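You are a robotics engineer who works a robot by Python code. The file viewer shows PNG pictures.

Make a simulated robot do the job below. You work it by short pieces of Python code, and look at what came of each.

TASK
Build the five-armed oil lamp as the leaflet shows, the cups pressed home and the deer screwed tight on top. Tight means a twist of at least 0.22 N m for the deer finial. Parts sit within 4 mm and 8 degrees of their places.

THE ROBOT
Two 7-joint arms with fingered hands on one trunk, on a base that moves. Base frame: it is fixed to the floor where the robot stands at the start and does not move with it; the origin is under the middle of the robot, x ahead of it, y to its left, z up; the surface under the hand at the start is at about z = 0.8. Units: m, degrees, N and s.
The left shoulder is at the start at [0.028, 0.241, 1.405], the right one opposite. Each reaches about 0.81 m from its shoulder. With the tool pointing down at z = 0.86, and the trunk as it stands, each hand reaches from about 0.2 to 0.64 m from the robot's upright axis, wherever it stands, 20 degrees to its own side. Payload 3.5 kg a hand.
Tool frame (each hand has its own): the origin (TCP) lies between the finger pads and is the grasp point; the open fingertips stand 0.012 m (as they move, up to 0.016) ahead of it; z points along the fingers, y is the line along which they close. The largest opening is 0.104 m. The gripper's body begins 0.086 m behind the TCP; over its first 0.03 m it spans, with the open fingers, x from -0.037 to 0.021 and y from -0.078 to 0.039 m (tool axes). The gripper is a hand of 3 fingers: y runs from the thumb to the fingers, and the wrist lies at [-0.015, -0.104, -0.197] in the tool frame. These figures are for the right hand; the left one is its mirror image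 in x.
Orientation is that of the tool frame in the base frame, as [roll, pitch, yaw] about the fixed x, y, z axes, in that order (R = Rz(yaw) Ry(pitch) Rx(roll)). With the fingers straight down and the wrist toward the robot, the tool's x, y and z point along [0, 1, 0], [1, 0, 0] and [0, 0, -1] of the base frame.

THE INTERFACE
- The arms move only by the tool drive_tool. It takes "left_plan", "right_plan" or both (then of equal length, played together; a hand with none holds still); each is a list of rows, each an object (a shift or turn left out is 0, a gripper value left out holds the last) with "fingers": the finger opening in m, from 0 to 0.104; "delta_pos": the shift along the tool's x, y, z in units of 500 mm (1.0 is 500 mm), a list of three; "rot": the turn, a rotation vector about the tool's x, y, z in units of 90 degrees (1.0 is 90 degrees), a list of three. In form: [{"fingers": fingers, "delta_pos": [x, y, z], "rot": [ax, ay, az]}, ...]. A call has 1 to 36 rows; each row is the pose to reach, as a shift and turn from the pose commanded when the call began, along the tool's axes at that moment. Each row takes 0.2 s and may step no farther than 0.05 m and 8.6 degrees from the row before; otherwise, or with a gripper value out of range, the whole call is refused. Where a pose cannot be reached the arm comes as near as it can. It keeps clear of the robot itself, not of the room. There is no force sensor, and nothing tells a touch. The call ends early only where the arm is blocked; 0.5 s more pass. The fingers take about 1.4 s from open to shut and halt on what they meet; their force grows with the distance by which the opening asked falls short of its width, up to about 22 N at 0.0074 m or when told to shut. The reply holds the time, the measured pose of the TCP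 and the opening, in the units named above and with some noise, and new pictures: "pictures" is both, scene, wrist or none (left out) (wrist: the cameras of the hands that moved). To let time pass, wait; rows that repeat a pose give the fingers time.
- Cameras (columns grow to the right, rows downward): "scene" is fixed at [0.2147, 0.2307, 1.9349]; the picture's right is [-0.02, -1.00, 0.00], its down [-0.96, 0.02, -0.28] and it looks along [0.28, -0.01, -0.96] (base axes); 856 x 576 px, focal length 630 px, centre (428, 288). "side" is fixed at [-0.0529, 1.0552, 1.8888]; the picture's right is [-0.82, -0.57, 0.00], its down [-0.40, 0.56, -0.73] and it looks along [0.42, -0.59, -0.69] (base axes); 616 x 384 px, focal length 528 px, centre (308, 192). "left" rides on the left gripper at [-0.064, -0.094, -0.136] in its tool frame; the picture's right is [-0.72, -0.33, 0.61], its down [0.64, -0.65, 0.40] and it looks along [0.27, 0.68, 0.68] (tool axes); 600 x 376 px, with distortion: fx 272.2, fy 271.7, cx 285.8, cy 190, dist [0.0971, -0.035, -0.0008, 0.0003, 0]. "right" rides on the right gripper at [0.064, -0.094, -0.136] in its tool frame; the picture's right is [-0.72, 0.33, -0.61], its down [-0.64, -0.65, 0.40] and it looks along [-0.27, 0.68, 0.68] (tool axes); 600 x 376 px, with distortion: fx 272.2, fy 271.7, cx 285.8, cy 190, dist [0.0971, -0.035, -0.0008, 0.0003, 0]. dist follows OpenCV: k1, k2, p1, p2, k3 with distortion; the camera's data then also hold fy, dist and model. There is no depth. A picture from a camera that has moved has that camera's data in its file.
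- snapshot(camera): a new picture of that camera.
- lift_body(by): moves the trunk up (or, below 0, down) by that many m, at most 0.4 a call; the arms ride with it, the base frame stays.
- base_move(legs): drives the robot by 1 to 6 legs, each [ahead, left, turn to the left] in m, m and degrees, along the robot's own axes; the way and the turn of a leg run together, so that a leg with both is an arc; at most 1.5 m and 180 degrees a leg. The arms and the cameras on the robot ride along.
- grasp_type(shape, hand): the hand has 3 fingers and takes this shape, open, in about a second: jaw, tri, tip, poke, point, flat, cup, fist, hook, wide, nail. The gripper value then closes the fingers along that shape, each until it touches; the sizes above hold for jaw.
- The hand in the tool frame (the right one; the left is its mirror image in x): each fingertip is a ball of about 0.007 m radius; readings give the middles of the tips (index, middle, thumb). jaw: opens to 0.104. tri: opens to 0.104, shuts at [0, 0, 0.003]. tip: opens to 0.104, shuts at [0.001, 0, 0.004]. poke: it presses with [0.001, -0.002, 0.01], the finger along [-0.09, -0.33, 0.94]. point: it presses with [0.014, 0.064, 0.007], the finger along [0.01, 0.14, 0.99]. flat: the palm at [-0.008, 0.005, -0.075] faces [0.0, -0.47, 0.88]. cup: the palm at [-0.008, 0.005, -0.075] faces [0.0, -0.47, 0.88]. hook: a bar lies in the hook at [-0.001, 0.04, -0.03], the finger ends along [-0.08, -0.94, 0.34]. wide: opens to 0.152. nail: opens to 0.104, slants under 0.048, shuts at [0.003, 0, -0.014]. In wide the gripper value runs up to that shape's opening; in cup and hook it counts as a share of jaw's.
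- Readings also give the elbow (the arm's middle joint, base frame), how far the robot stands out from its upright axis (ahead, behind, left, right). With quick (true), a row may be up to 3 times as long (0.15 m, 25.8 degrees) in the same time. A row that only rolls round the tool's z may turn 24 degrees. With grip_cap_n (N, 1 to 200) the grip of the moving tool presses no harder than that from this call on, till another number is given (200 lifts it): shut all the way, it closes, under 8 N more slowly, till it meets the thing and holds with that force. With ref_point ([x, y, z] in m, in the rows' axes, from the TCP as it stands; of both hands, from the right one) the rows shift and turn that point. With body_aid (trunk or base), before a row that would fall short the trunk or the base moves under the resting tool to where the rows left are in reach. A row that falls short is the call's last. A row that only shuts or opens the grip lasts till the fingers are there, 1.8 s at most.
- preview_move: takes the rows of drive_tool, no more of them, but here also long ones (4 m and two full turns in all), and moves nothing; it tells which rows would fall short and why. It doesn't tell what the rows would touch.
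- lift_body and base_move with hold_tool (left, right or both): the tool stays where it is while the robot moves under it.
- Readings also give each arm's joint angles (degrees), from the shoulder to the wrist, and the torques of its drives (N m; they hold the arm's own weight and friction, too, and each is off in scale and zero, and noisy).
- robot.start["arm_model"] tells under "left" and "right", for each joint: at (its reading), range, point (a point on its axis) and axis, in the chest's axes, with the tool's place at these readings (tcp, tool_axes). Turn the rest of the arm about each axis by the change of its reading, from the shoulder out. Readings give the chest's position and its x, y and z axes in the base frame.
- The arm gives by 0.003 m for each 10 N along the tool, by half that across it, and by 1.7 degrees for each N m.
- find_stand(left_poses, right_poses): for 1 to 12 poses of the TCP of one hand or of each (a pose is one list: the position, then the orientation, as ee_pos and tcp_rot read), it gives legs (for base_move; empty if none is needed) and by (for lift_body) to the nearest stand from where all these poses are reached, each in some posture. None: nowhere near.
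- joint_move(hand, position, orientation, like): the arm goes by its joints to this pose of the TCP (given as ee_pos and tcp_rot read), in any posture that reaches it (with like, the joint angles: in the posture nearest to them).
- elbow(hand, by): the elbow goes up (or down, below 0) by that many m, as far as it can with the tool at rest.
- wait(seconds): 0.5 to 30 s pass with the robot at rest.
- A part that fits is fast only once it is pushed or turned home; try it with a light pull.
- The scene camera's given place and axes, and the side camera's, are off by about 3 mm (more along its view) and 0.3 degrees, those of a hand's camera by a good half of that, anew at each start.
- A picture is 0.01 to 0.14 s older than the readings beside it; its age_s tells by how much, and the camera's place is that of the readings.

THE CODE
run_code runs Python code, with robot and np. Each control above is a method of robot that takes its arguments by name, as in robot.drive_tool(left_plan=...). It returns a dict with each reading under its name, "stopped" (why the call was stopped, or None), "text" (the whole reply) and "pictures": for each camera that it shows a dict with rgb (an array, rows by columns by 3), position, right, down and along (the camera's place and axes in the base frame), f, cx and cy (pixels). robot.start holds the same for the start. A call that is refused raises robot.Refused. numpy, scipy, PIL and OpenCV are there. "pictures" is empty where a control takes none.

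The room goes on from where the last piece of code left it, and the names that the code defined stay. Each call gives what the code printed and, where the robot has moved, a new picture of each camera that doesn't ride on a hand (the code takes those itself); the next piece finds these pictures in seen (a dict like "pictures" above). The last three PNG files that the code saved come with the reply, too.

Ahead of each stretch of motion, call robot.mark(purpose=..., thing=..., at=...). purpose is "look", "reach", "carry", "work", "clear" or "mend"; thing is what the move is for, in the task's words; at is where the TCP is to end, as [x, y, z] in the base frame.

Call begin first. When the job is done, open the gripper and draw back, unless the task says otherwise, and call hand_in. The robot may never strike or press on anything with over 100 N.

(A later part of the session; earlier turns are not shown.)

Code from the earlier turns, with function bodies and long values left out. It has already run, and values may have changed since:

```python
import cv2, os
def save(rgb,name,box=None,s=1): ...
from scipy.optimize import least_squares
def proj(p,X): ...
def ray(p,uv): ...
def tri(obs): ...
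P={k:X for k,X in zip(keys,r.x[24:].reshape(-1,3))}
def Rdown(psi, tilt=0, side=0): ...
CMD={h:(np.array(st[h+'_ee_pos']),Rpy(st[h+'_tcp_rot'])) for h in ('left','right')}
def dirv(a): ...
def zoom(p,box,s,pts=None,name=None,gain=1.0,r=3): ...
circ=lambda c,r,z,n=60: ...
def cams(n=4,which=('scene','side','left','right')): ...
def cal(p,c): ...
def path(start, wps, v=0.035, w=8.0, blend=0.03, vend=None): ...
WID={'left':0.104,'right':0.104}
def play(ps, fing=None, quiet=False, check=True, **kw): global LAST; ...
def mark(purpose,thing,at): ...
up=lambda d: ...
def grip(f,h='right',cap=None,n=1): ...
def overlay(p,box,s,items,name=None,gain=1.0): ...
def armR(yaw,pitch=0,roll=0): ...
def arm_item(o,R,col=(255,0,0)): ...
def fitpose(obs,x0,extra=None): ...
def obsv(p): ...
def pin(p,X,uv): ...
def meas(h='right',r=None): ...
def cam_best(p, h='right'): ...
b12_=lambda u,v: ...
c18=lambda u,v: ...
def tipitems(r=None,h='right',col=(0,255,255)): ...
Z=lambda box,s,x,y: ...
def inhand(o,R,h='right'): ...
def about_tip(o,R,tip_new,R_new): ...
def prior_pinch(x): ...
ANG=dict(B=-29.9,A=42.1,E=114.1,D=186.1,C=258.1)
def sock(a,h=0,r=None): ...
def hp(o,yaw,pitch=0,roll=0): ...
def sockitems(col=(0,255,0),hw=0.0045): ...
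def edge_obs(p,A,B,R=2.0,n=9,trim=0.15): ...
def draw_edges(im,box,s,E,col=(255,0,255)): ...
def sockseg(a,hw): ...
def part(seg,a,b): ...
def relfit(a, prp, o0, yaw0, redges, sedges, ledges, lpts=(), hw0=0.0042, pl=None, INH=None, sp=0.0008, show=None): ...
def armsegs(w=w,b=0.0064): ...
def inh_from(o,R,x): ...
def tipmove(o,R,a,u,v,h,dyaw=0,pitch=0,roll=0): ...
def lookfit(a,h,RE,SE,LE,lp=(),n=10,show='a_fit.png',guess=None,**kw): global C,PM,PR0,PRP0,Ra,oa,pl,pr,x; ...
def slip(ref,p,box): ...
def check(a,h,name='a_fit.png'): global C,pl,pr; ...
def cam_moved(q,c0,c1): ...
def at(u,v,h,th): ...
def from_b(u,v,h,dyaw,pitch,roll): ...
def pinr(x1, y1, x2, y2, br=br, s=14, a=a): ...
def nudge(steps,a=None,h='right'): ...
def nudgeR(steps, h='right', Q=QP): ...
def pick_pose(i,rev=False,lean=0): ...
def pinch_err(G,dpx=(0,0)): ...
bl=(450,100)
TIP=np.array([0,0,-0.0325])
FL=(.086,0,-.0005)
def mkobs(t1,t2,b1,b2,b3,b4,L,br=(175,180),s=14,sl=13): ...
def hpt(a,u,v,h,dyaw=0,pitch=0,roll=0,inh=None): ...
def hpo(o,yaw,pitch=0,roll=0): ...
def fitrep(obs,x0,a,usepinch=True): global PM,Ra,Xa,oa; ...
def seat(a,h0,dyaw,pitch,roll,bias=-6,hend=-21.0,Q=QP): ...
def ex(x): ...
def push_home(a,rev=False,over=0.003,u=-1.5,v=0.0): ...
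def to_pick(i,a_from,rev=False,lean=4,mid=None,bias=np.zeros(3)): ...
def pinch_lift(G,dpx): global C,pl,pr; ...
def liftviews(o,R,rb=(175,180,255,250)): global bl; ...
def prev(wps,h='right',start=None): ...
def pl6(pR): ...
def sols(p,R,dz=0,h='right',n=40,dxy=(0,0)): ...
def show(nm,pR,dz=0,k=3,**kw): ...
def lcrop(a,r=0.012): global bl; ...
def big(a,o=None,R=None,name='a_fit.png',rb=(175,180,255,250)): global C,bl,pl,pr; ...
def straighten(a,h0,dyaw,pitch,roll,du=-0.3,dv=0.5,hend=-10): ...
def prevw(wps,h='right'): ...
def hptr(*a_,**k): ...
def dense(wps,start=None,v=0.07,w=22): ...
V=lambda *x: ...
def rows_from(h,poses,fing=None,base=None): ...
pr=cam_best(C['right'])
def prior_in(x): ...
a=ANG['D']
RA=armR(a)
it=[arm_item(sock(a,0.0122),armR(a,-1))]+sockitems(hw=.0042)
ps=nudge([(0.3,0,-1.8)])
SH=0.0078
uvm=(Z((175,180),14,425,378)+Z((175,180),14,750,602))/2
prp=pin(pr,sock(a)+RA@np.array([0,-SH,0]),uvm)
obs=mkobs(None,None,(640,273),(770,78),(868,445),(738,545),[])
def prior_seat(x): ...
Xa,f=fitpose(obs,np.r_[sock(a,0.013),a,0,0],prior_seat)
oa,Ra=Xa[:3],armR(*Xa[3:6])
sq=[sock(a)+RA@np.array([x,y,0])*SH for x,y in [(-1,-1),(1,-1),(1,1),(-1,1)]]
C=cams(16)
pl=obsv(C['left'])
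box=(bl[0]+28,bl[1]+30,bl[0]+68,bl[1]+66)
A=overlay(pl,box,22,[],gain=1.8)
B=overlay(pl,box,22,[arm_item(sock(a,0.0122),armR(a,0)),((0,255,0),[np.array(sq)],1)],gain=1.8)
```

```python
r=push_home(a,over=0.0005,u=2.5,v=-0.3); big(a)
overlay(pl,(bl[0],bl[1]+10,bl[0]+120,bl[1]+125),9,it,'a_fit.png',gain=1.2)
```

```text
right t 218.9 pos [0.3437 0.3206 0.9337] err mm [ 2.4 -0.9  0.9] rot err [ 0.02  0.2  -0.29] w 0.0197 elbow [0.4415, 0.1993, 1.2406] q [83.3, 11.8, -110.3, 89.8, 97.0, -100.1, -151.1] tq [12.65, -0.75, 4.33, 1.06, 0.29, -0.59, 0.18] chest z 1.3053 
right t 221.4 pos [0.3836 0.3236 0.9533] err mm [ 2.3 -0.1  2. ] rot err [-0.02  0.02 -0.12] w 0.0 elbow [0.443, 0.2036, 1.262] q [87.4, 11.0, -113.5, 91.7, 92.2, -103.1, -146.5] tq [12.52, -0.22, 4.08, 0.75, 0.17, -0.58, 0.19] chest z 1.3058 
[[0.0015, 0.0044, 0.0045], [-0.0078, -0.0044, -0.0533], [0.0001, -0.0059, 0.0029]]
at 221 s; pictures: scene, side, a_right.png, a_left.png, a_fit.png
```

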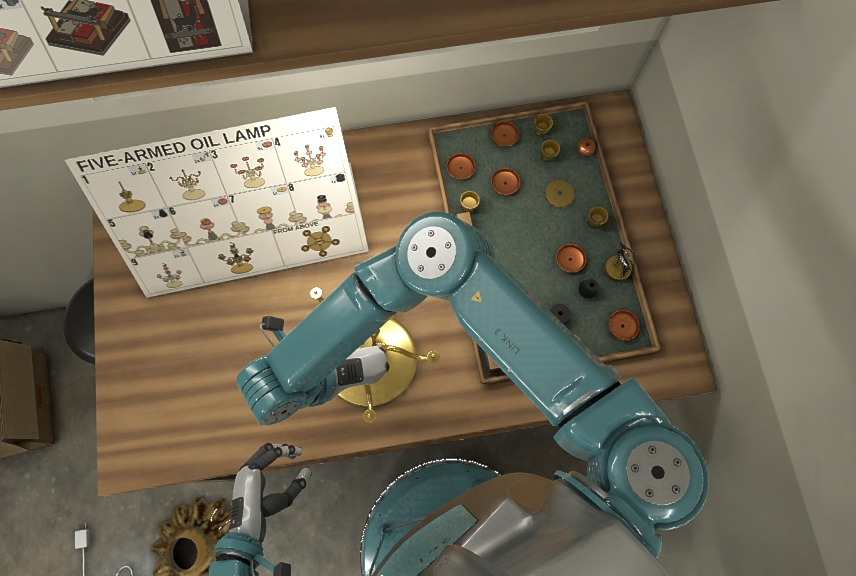

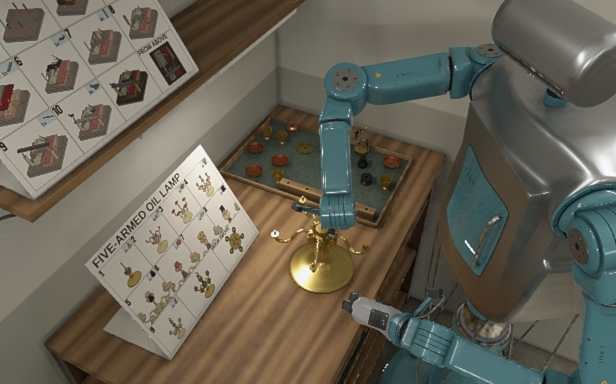

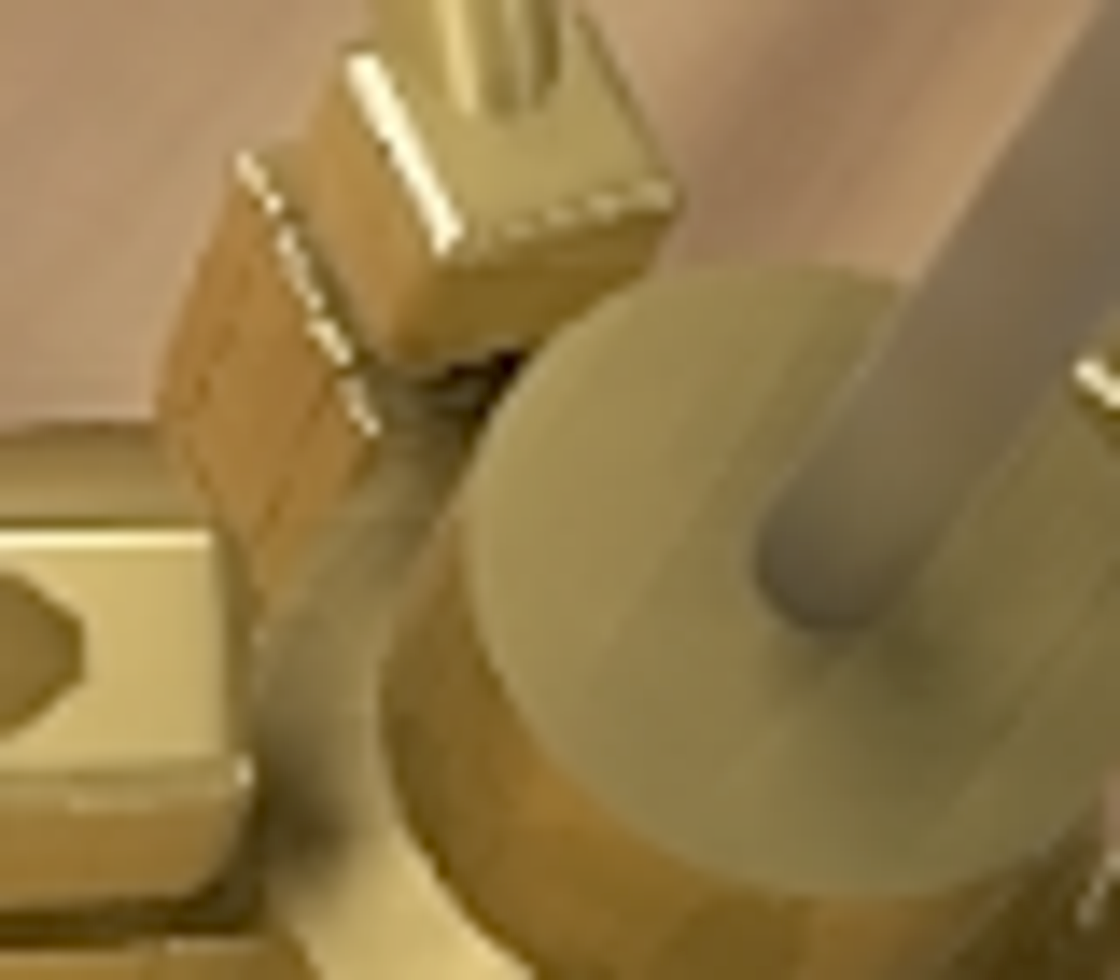

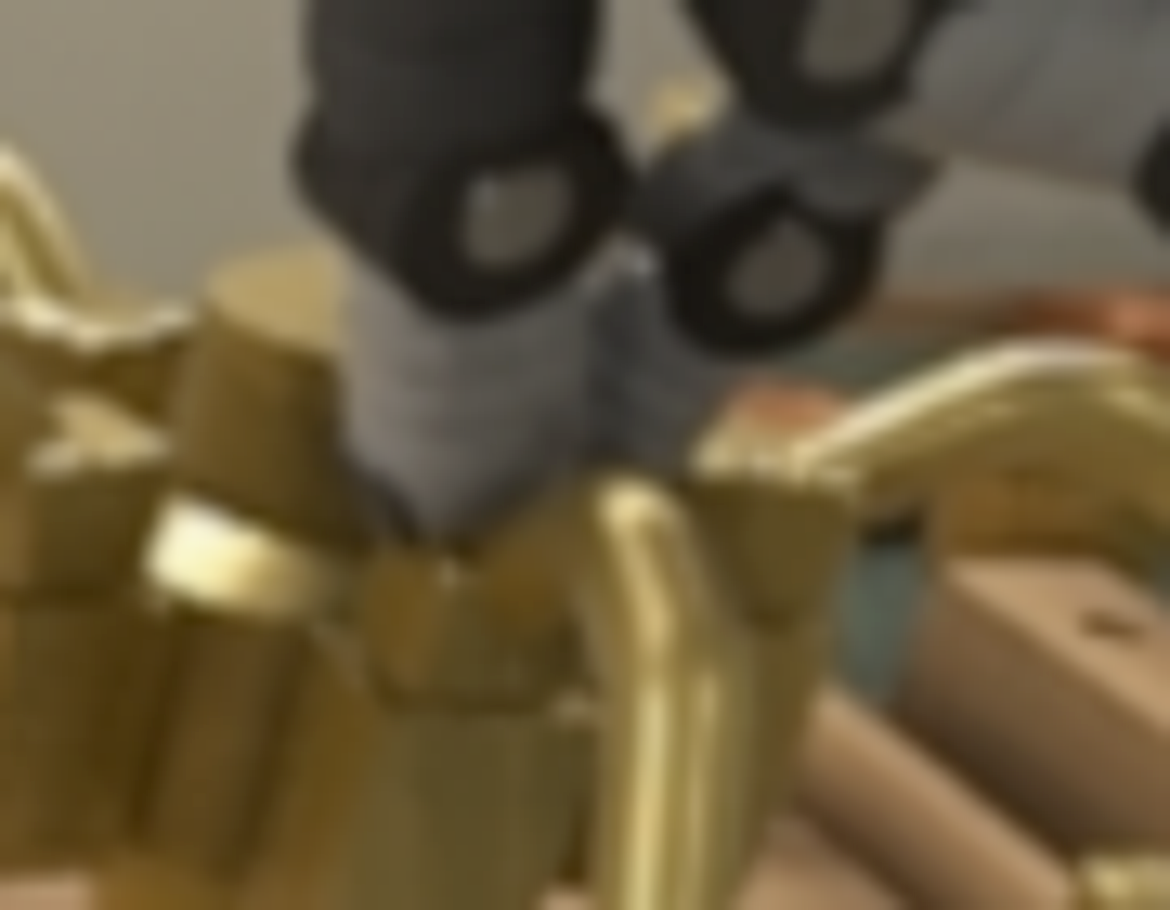

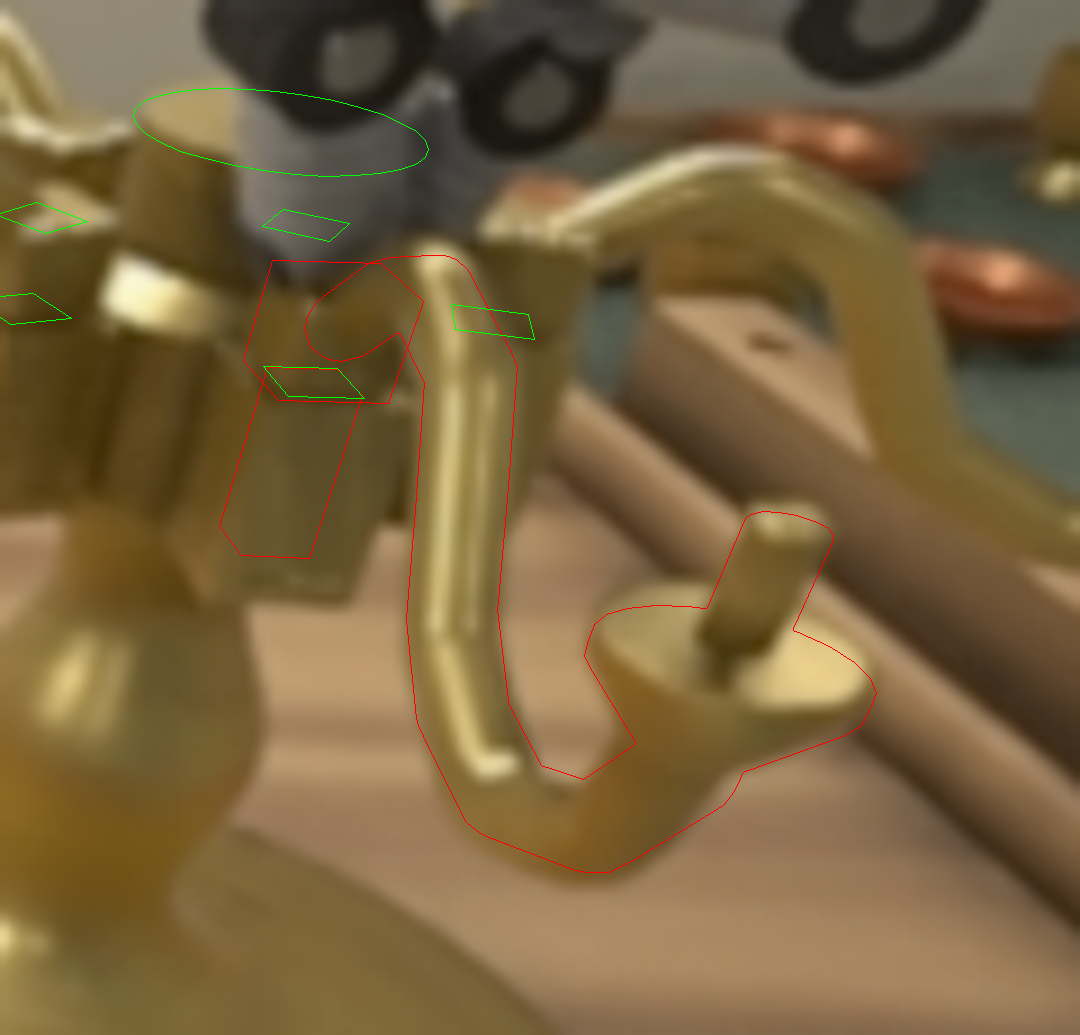

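```python
C=cams(12,['scene','side']) 
print(P)
```

```text
{'b1': array([0.6538, 0.1456, 0.8467]), 'b2': array([0.5935, 0.1354, 0.8468]), 'b3': array([0.5329, 0.1255, 0.8468]), 'b4': array([0.4711, 0.1155, 0.8468]), 'b5': array([0.4102, 0.1052, 0.8468]), 'ball': array([ 0.8233, -0.1016,  0.8255]), 'c1': array([0.7024, 0.1364, 0.8436]), 'c2': array([ 0.8632, -0.015 ,  0.8436]), 'c3': array([ 0.8061, -0.0239,  0.8436]), 'c4': array([ 0.6644, -0.1013,  0.8436]), 'c5': array([ 0.4236, -0.0286,  0.8436]), 'd1': array([0.785 , 0.1488, 0.8124]), 'd2': array([0.8544, 0.0582, 0.8126]), 'd3': array([0.7503, 0.0629, 0.8126]), 'd4': array([ 0.5906, -0.0497,  0.8125]), 'd5': array([ 0.4602, -0.1339,  0.8126]), 'disc': array([ 0.726 , -0.0419,  0.8122]), 'f1': array([0.6691, 0.0605, 0.8454]), 'f2': array([0.6078, 0.0508, 0.8454]), 'f3': array([0.5468, 0.041 , 0.8454]), 'f4': array([0.4853, 0.0309, 0.8454]), 'f5': array([0.4245, 0.0211, 0.8454]), 'foot': array([0.4138, 0.3274, 0.9493]), 'rod': array([0.4139, 0.3275, 1.0377]), 'sA': array([0.4356, 0.347 , 0.9292]), 'sC': array([0.4079, 0.2989, 0.9292]), 'sD': array([0.3849, 0.3244, 0.9292]), 'sE': array([0.402 , 0.3541, 0.9292]), 'spool': array([ 0.4832, -0.0184,  0.8292]), 'vase': array([ 0.5314, -0.0758,  0.8437]), 'lbl': array([0.5386, 0.7425, 0.8031]), 'lbr': array([0.6201, 0.3304, 0.8025]), 'ltl': array([0.6857, 0.77  , 1.0648]), 'sB': array([0.4392, 0.3129, 0.9292]), 'h2': array([0.5935, 0.1358, 0.8359])}
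at 221 s; pictures: none, as the robot has not moved
```

```python
ps_=cal(C['scene'],'scene'); pd_=cal(C['side'],'side')
items=[]
for k in ['d1','d2','d3','d4','d5']: items.append(((0,255,255),[circ(P[k],0.027,0.819)],1))
for k in ['c1','c2','c3','c4','c5']: items.append(((0,255,255),[circ(P[k],0.0175,0.8436)],1))
overlay(ps_,(430,95,670,365),5,items,'a_right.png',gain=1.3)
overlay(pd_,(230,115,410,215),9,items,'a_left.png',gain=1.3)
zoom(ps_,(590,230,660,300),14,name='a_fit.png',gain=1.5)
```

```text
at 221 s; pictures: a_right.png, a_left.png, a_fit.png
```

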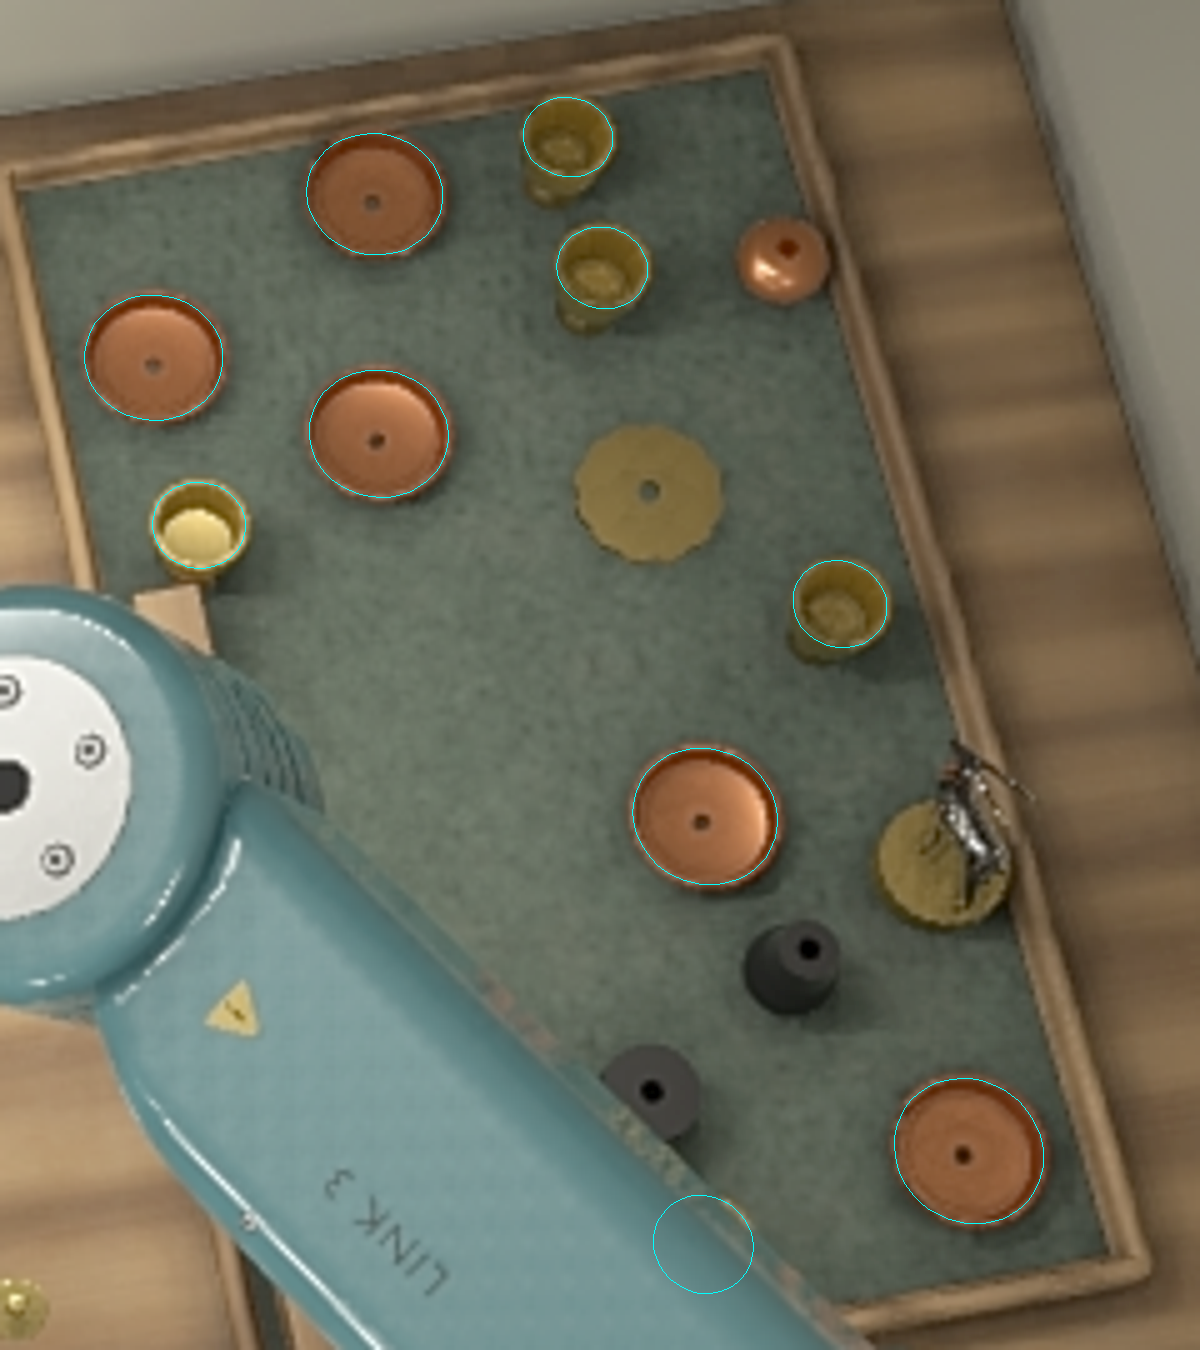

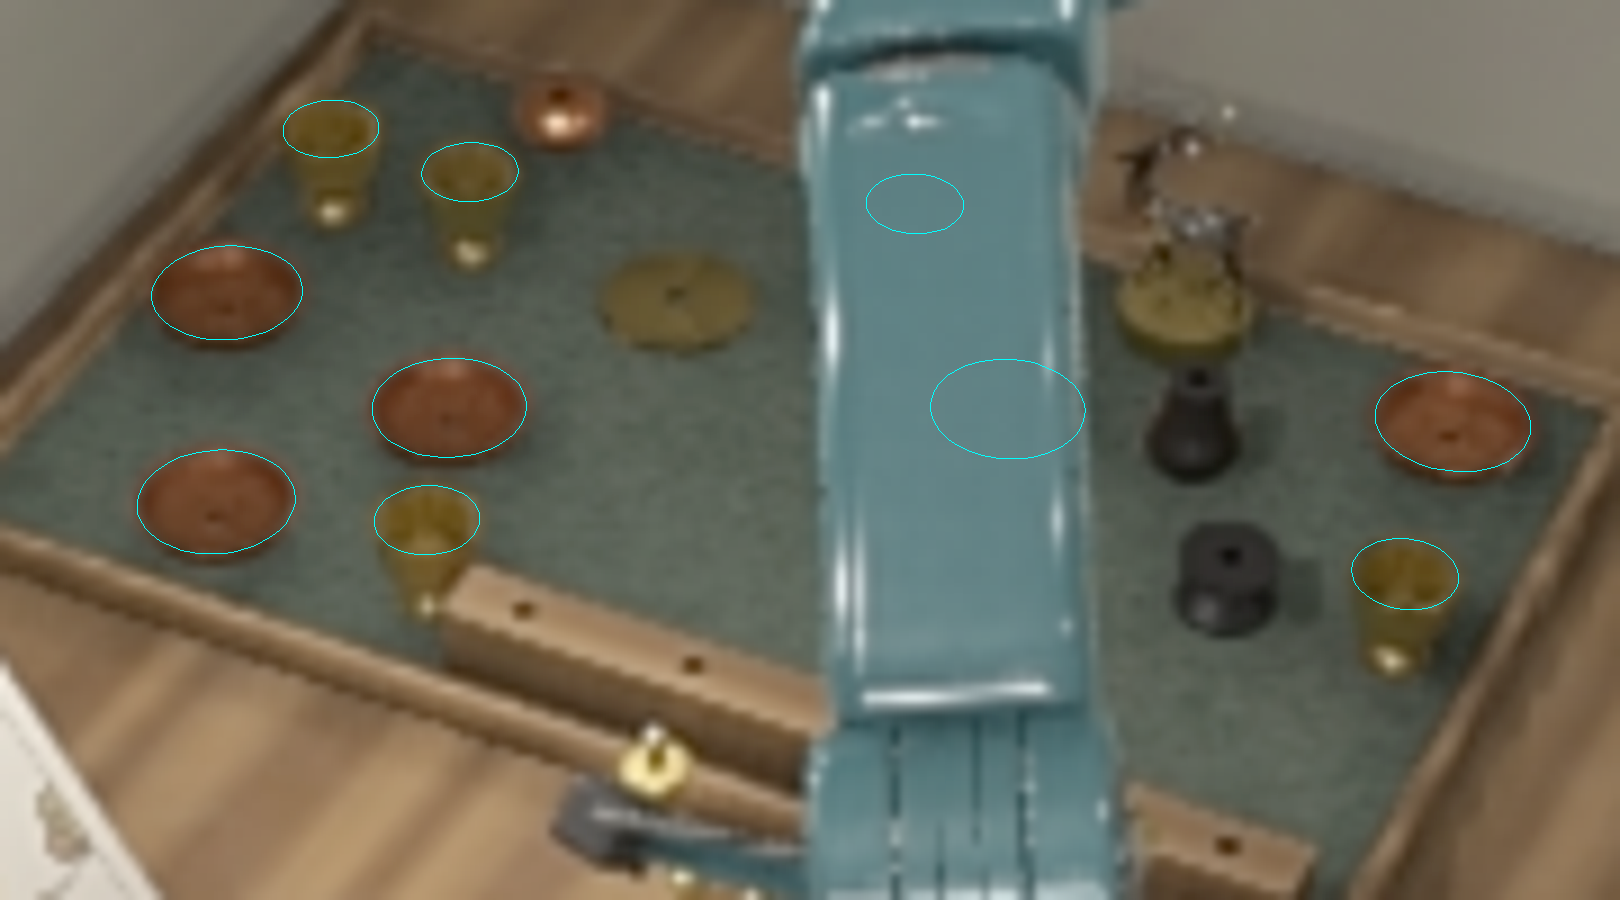

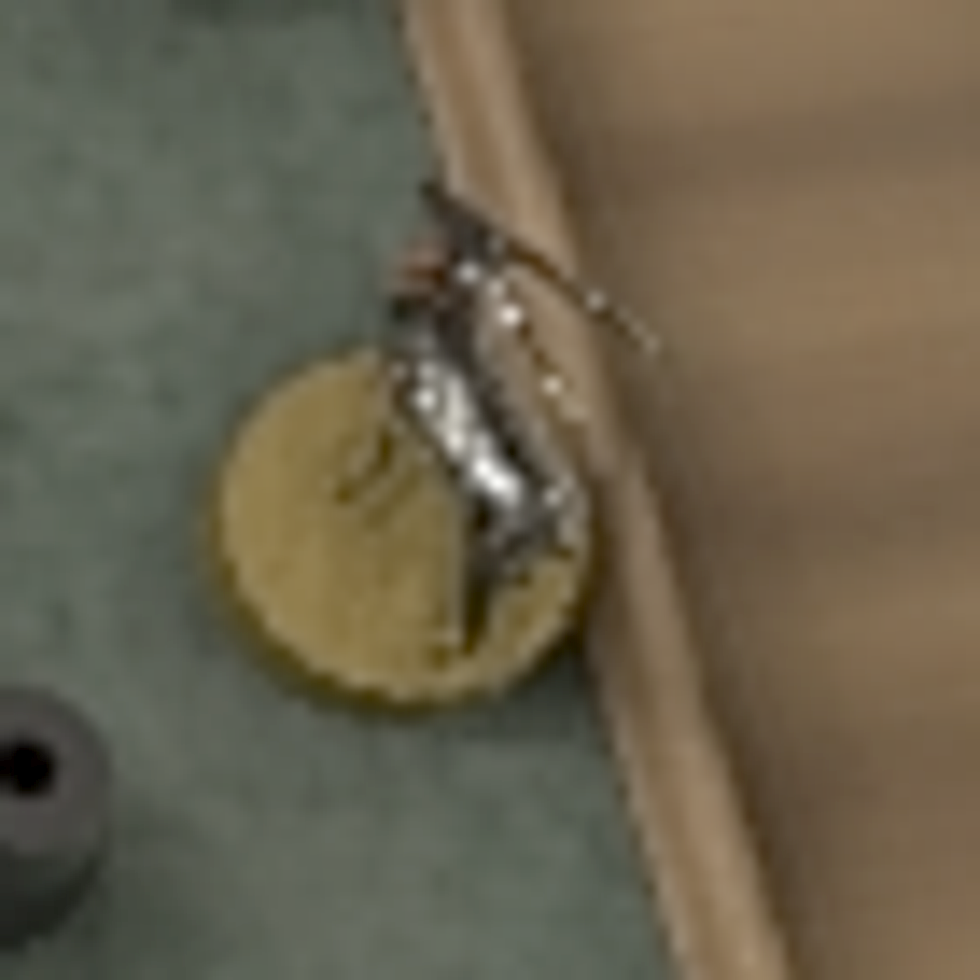

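```python
p0,R0=CMD['right']
PEG={k:(sock(ANG[k],0.0122)+armR(ANG[k],-1)@np.array([0.086,0,0.012])) for k in ANG}; print({k:v.round(4) for k,v in PEG.items()})
for psi in (150,130,-10):
    show('d4 %d'%psi,(V(0.5906,-0.0497,0.823),Rdown(psi)),k=2)
show('d5 150',(V(0.4602,-0.1339,0.823),Rdown(150)),k=2)
show('d5 10',(V(0.4602,-0.1339,0.823),Rdown(10)),k=2)
for k in 'DC':
    for psi in (110,150): show(k+' %d'%psi,(PEG[k]+up(0.012),Rdown(psi)),k=2)
wps=[(p0+up(0.028)+0.012*dirv(a),R0),(V(0.345,0.285,1.0),Rdown(258,0,4)),(V(0.37,0.21,1.0),Rdown(228)),(V(0.47,0.07,0.96),Rdown(185)),(V(0.5906,-0.0497,0.885),Rdown(145)),(V(0.5906,-0.0497,0.822),Rdown(145))]
ps=path(CMD['right'],wps,v=0.035,w=8.2,blend=0.025); print(len(ps))
print(robot.preview_move(right_plan=rows_from('right',ps))['text'])
```

```text
{'B': array([0.5136, 0.2702, 0.9549]), 'A': array([0.4992, 0.4045, 0.9549]), 'E': array([0.367 , 0.4324, 0.9549]), 'D': array([0.2996, 0.3153, 0.9549]), 'C': array([0.3902, 0.215 , 0.9549])}
d4 150 dz 0 n 29
   marg 30 [ 45.  61. -83.  32. -48.  85.  27.] elbow [ 0.46 -0.08  1.18]
   marg 22 [  34.   59.  -52.   32.  110.  -90. -150.] elbow [ 0.45 -0.09  1.16]
d4 130 dz 0 n 28
   marg 39 [  52.   67. -105.   41.  -22.   72.   36.] elbow [ 0.46 -0.11  1.2 ]
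   marg 38 [ 32.  67. -64.  40. -46.  77.  43.] elbow [ 0.44 -0.12  1.18]
d4 -10 dz 0 n 18
   marg 41 [-20.  20.  32. 103.   9. -59.  34.] elbow [ 0.22 -0.12  1.04]
   marg 32 [-34.  75. -11. 103.   9. -48. 110.] elbow [ 0.38 -0.21  1.22]
d5 150 dz 0 n 28
   marg 57 [ 27.  87. -89.  75. -35.  58.  22.] elbow [ 0.42 -0.18  1.26]
   marg 46 [-20.  85. -37.  75. -41.  61.  25.] elbow [ 0.41 -0.19  1.26]
d5 10 dz 0 n 24
   marg 29 [  15.   94. -104.  111.  135.   50.  -18.] elbow [ 0.41 -0.2   1.29]
   marg 25 [-41.   4.  51. 111.  45. -47. -16.] elbow [ 0.09 -0.14  1.08]
D 110 dz 0 n 15
   marg 11 [ 25.  42. -47. 133.  50. -72.  -3.] elbow [ 0.41 -0.04  1.09]
   marg 11 [  93.   47. -124.  133. -141.   34. -138.] elbow [0.51 0.03 1.29]
D 150 dz 0 n 12
   marg 26 [ 67.  47. -88. 118.  91. -55. -44.] elbow [0.49 0.02 1.21]
   marg 26 [  80.   46. -103.  118.  -83.   45.  135.] elbow [0.5  0.03 1.25]
C 110 dz 0 n 27
   marg 13 [  80.   79. -109.  131.   77.  -33.  -17.] elbow [ 0.46 -0.13  1.28]
   marg 13 [ 43.  78. -68. 131.  76. -40. -20.] elbow [ 0.45 -0.15  1.24]
C 150 dz 0 n 31
   marg 27 [ 21.  54. -28. 117.  91. -85. -67.] elbow [ 0.42 -0.09  1.13]
   marg 27 [ 71.  69. -92. 117. -72.  57. 108.] elbow [ 0.48 -0.09  1.25]
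21
every row is in reach
right fingertips at the last pose, as now bent (base frame): [[0.586, -0.049, 0.818], [0.599, -0.046, 0.875], [0.596, -0.054, 0.819]]
at 221 s; pictures: scene, side
```

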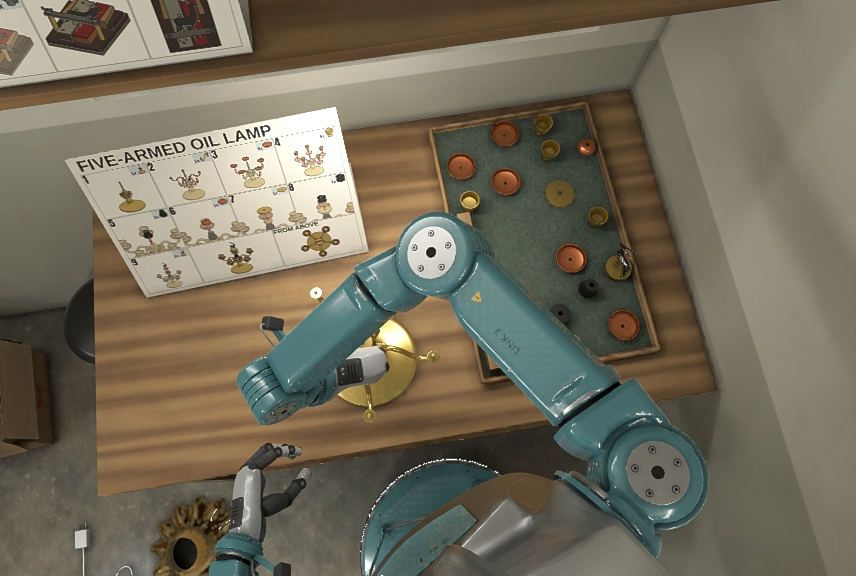

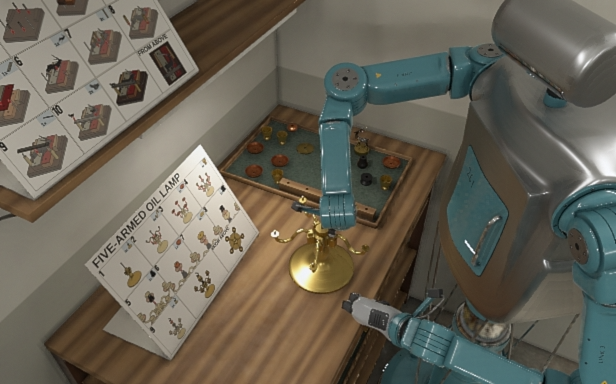

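```python
for nm,u1,u2 in [('antler',Z((590,230),14,652,347),Z((230,115),9,1228,112)),('disc',Z((590,230),14,405,525),Z((230,115),9,1184,300))]:
    X,f=tri([(ps_,u1),(pd_,u2)]); print(nm,X.round(4),f.round(1))
ps=path(CMD['right'],wps[:-1],v=0.035,w=8.2,blend=0.025); n=len(ps)
mark('reach','dish',V(0.5906,-0.0497,0.822))
r=play({'right':ps},{'right':[0,0,0]+list(np.minimum(0.07,0.011*np.arange(1,n-2)))})
r=robot.grasp_type(shape='jaw',hand='right'); LAST=r; WID['right']=0.104; print(r['right_fingertips'])
C=cams(2,['right','scene']); pr=cam_best(C['right'])
items=[((0,255,255),[circ(P['d4'],0.0283,0.819),circ(P['d4'],0.0033,0.8125)],2)]
c=proj(pr,P['d4'])[0].astype(int); box=(c[0]-55,c[1]-50,c[0]+55,c[1]+50); print(box)
overlay(pr,box,10,items,'a_right.png',gain=1.3); save(pr['rgb'],'a_fit.png',None,2)
```

```text
antler [ 0.5656 -0.1432  0.902 ] [ 0.1  0.2 -0.4 -0.1]
disc [ 0.5702 -0.137   0.8195] [-0.1 -0.2  0.3  0.1]
right t 225.8 pos [ 0.5909 -0.0523  0.8861] err mm [ 0.3 -2.6  1.1] rot err [ 0.29 -0.05 -0.29] w 0.0703 elbow [0.4641, -0.1236, 1.2486] q [69.6, 74.7, -113.7, 53.0, 144.7, -78.3, -144.9] tq [6.79, 6.47, 2.75, -1.06, 0.29, -0.47, 0.21] chest z 1.3069 
[[0.006, 0.058, 0.0031], [-0.0108, 0.0536, 0.0043], [-0.0007, -0.0598, 0.0019]]
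(np.int64(169), np.int64(216), np.int64(279), np.int64(316))
at 227 s; pictures: scene, side, a_right.png, a_fit.png
```

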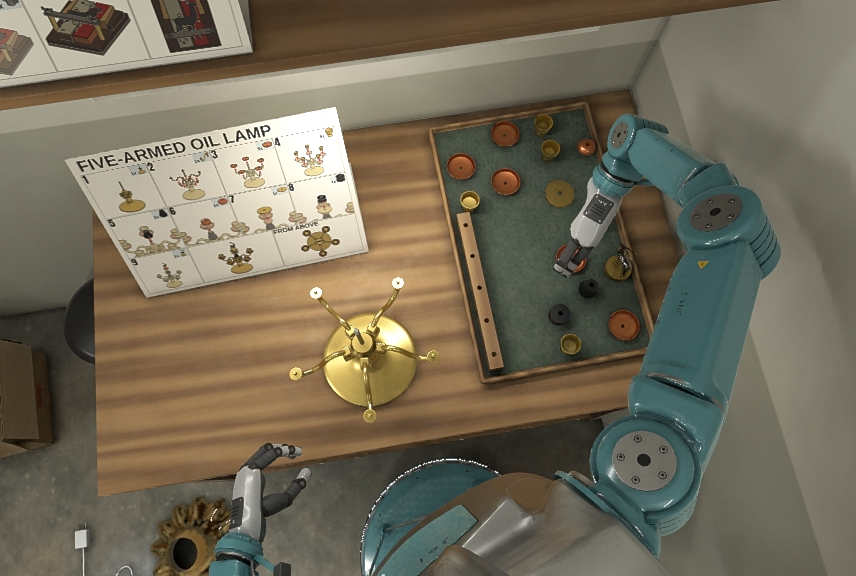

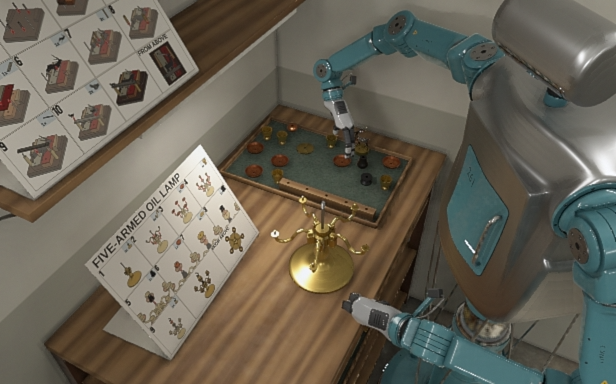

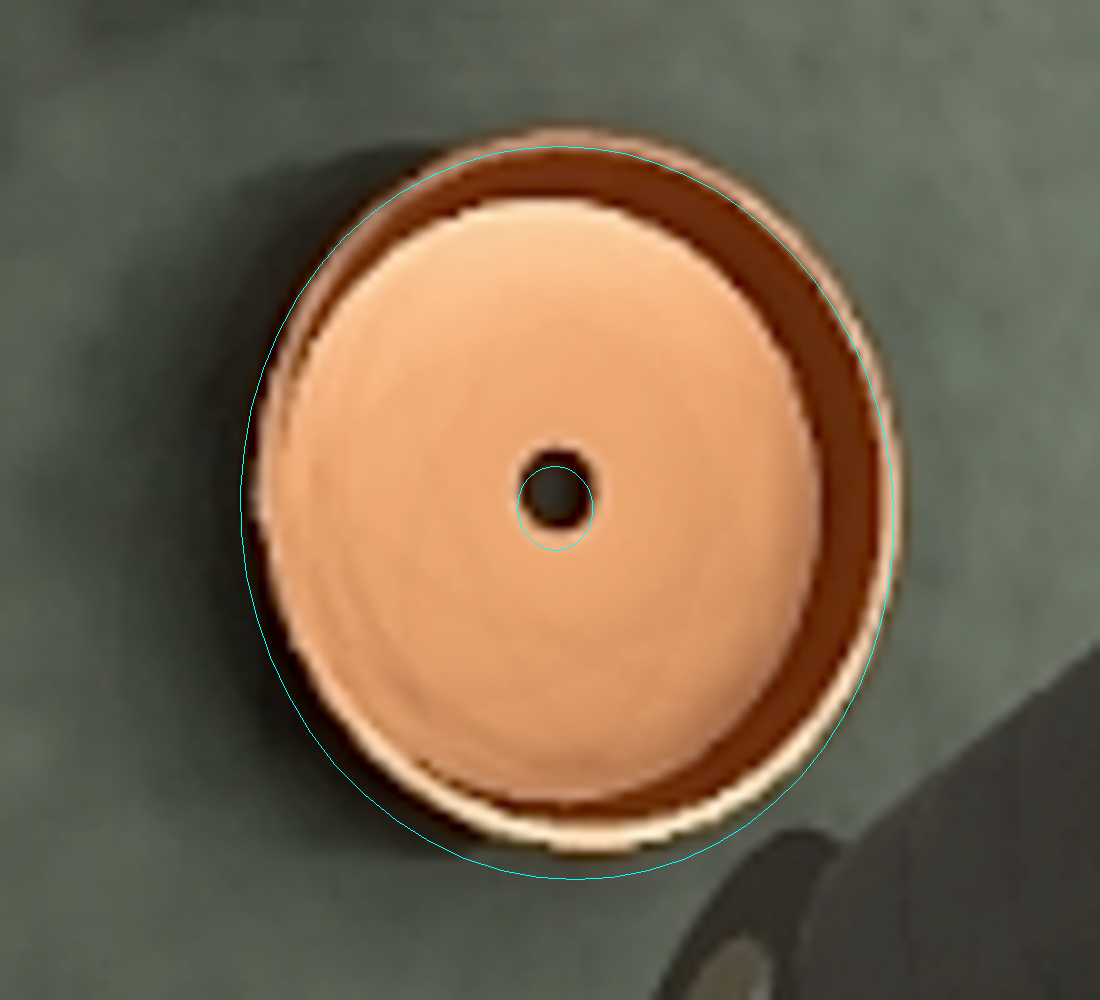

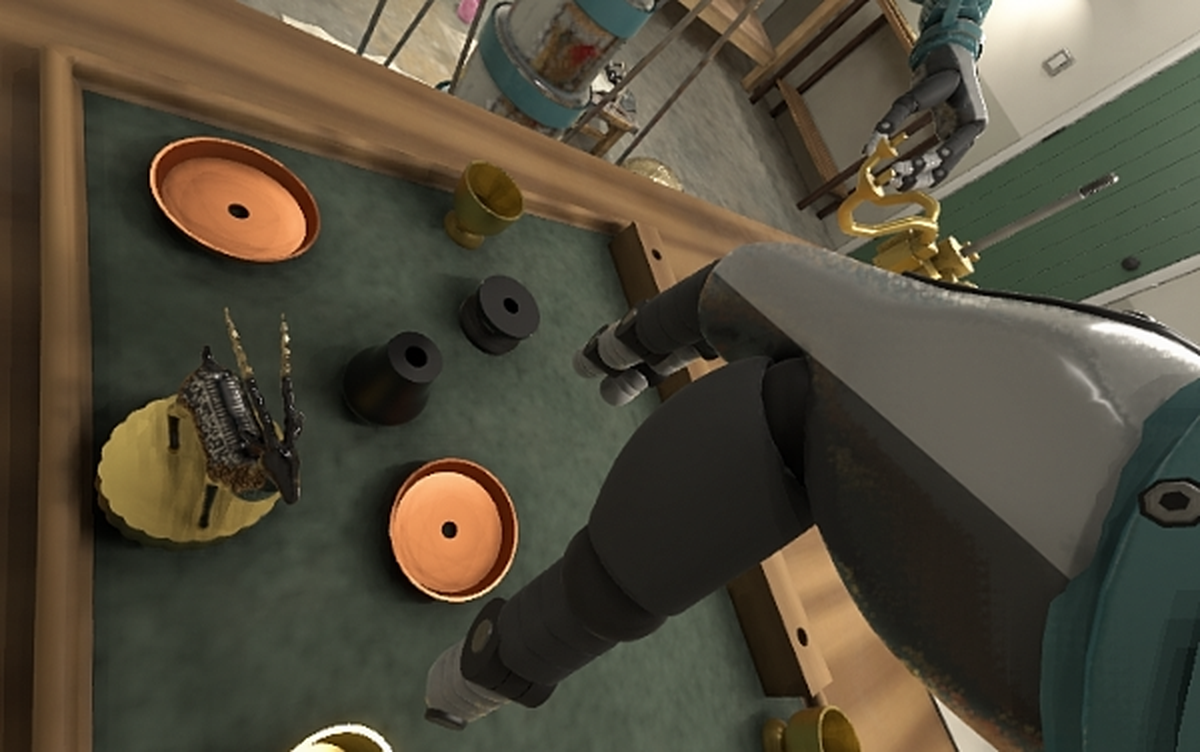

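```python
from scipy.ndimage import map_coordinates,gaussian_filter
def ring(c,r,R=np.eye(3),ang=None):
    t=np.radians(np.arange(0,360,6.) if ang is None else ang); return np.asarray(c)+r*np.c_[np.cos(t),np.sin(t),0*t]@R.T
def ring_edges(p,c,r,R=np.eye(3),chan=lambda I:I[...,0]-I[...,1],sign=-1,S=3.5,ang=None,thr=4):
    # sub-pixel edge points near the projected ring; sign: change of the channel going outward
    I=gaussian_filter(chan(p['rgb'].astype(float)),0.5); U=proj(p,ring(c,r,R,ang)); N=proj(p,ring(c,r*1.02,R,ang))-U
    T=proj(p,ring(c,r,R,(np.arange(0,360,6.) if ang is None else ang)+1))-U; T/=np.linalg.norm(T,axis=1)[:,None]; Nn=np.c_[T[:,1],-T[:,0]]; Nn*=np.sign((Nn*N).sum(1))[:,None]
    s=np.arange(-S,S+.01,0.1); out=[]
    for u,n in zip(U,Nn):
        q=u+s[:,None]*n-0.5; v=map_coordinates(I,[q[:,1],q[:,0]],order=3,mode='nearest'); g=sign*np.gradient(v,0.1); i=g.argmax()
        if 1<i<len(s)-2 and g[i]>thr: out.append(u+s[i]*n)
    return np.array(out)
def ring_res(p,E,c,r,R=np.eye(3)):
    n=R[:,2]; D=np.array([ray(p,u) for u in E]); t=((c-p['position'])@n)/(D@n); X=p['position']+D*t[:,None]
    return (np.linalg.norm(X-c,axis=1)-r)*1000
def fit_ring(p,E,c,r,R=np.eye(3),freer=True):
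    f=lambda x:ring_res(p,E,c+R[:,:2]@x[:2]/1000,r+(x[2]/1000 if freer else 0),R)
    s=least_squares(f,np.zeros(3),loss='soft_l1',f_scale=0.15); x=s.x
    return c+R[:,:2]@x[:2]/1000,r+(x[2]/1000 if freer else 0),np.median(np.abs(s.fun))
def show_pts(p,box,s,items,E,name,gain=1.3):
    im=overlay(p,box,s,items,gain=gain)
    for u in E: cv2.circle(im,tuple(((u-box[:2])*s).astype(int).tolist()),2,(255,0,255),-1)
    if name: save(im,name)
    return im
C=cams(8); pr=cam_best(C['right']); pl=obsv(C['left']); ps_=cal(C['scene'],'scene'); pd_=cal(C['side'],'side')
c0=np.r_[P['d4'][:2],0.819]
for k in range(2):
    E=ring_edges(pr,c0,0.028); c0,r0,e=fit_ring(pr,E,c0,0.028); print(c0.round(5),r0,e,len(E))
h0=np.r_[c0[:2],0.8125]
for k in range(2):
    E2=ring_edges(pr,h0,0.0034,chan=lambda I:I[...,0],sign=1,S=2.5); h0,rh,e=fit_ring(pr,E2,h0,0.0034); print(h0.round(5),rh,e,len(E2))
show_pts(pr,box,10,[((0,255,255),[ring(c0,r0),ring(h0,rh)],2)],np.vstack([E,E2]),'a_right.png')
ims=[];ims2=[]
for k in 'ABCDE':
    it=[((255,0,0),[ring(PEG[k],0.003),ring(PEG[k]-up(0.0125),0.01)],2)]
    c=proj(pl,PEG[k]-up(0.006))[0].astype(int); ims.append(overlay(pl,(c[0]-17,c[1]-17,c[0]+17,c[1]+17),10,it,gain=1.2))
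    c=proj(ps_,PEG[k]-up(0.006))[0].astype(int); ims2.append(overlay(ps_,(c[0]-10,c[1]-10,c[0]+10,c[1]+10),17,it,gain=0.8))
save(np.vstack([np.hstack(ims),np.hstack(ims2)]),'a_left.png')
```

```text
[ 0.5889 -0.0486  0.819 ] 0.02806507688875532 0.08582831028972407 56
[ 0.5889 -0.0486  0.819 ] 0.028050522683000064 0.08229745647613321 60
[ 0.5891 -0.0494  0.8125] 0.0033664771028582416 0.06213980601317299 60
[ 0.5891 -0.0494  0.8125] 0.0033532838730895563 0.04523204058095014 60
at 227 s; pictures: a_right.png, a_left.png
```

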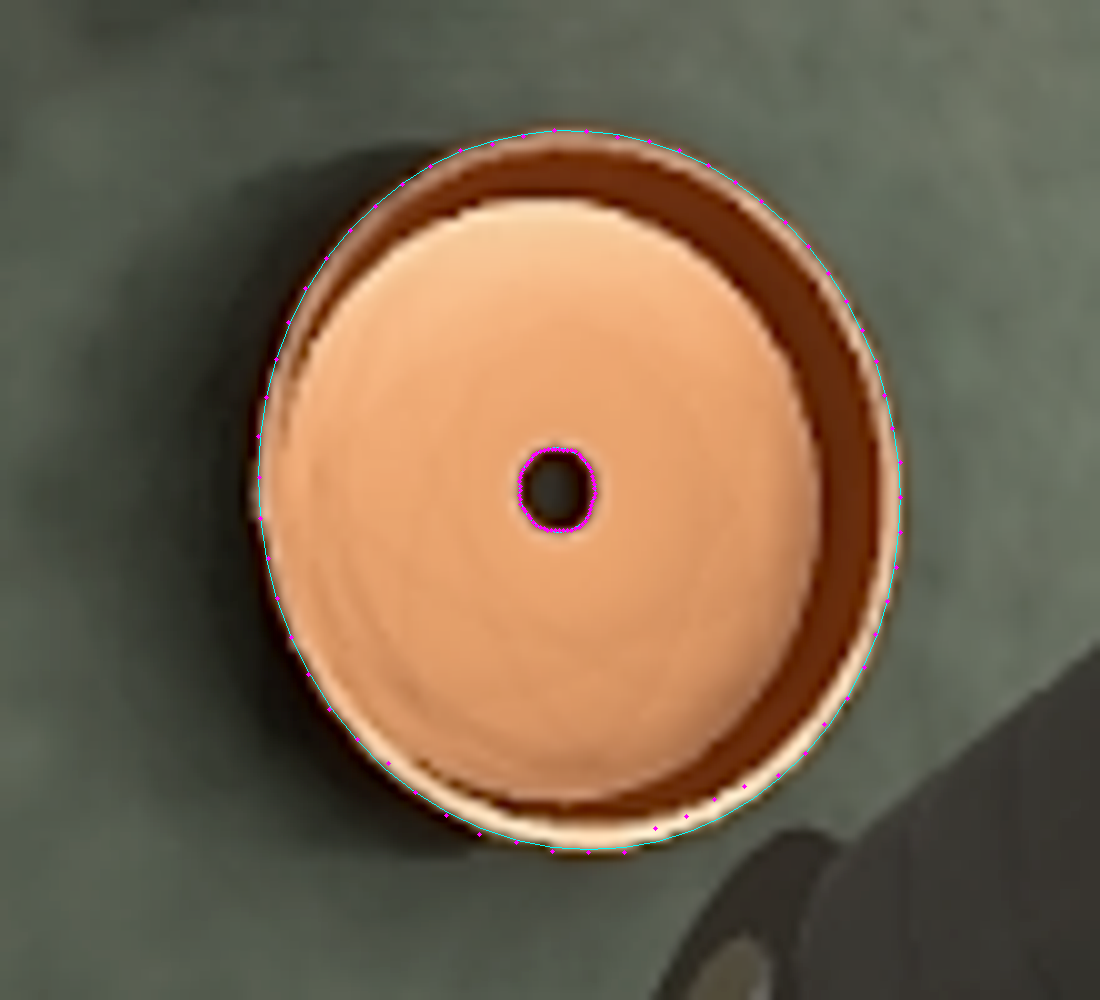

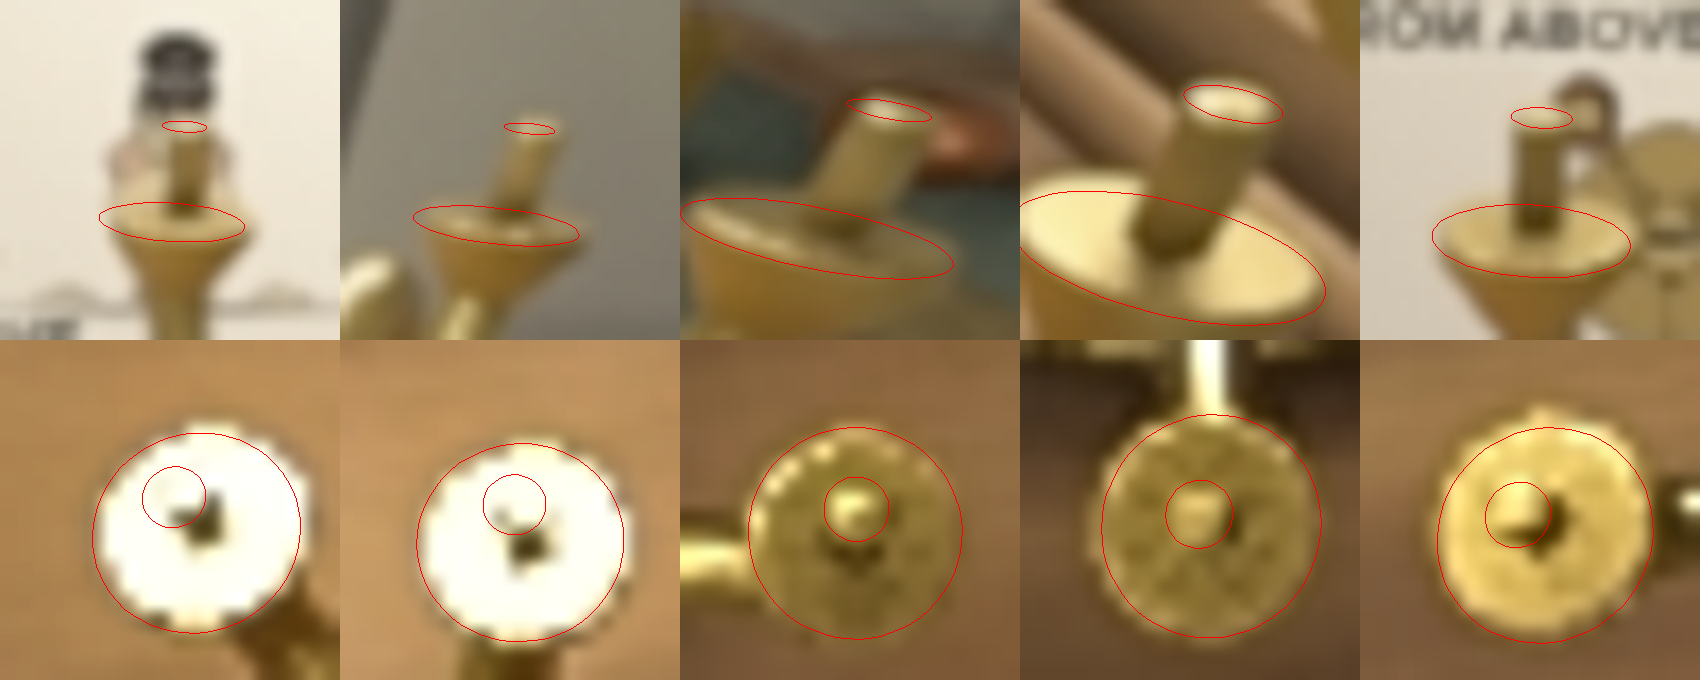

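```python
RD=0.02805; RH=0.00335; DH=0.008
p0,R0=CMD['right']; pm,Rm=meas('right')
tgt=np.r_[(p0+(c0-pm)+R0@np.array([0.001,0,0]))[:2],0.830]
ps=path(CMD['right'],[(np.r_[tgt[:2],0.86],R0),(tgt,R0)],v=0.016,blend=0.008); n=len(ps); print(n)
r=play({'right':ps},{'right':list(np.maximum(0.072,0.104-0.011*np.arange(1,n+1)))}); print(r['right_fingertips'])
C=cams(4); pr=cam_best(C['right']); pl=obsv(C['left'])
for k in range(2):
    E=ring_edges(pr,c0,RD); c0,r0,e=fit_ring(pr,E,c0,RD); print(c0.round(5),r0,e,len(E))
pm,Rm=meas('right'); print('dish in tool',(Rm.T@(c0-pm)*1000).round(1))
c=proj(pr,c0)[0].astype(int); box=(c[0]-75,c[1]-65,c[0]+75,c[1]+85)
show_pts(pr,box,7,[((0,255,255),[ring(c0,r0)],2)]+tipitems(),E,'a_right.png'); save(pl['rgb'],'a_left.png',(400,100,600,250),6)
```

```text
5
right t 228.3 pos [ 0.587  -0.0463  0.8302] err mm [-0.8  0.6  0.2] rot err [ 0.38 -0.07 -0.2 ] w 0.0741 elbow [0.4643, -0.0935, 1.1987] q [52.4, 65.6, -99.5, 39.8, 144.9, -78.5, -149.7] tq [7.23, 9.92, 2.0, -1.15, 0.28, -0.51, 0.21] chest z 1.3047 
[[0.0046, 0.0436, 0.004], [-0.0114, 0.0432, 0.0041], [-0.0004, -0.0448, 0.0035]]
[ 0.588  -0.0478  0.819 ] 0.028152335262687324 0.07282243832226927 44
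[ 0.588  -0.0479  0.819 ] 0.028157105624643512 0.09170611816076285 45
dish in tool [ 0.8 -1.8 11.2]
at 228 s; pictures: scene, side, a_right.png, a_left.png
```

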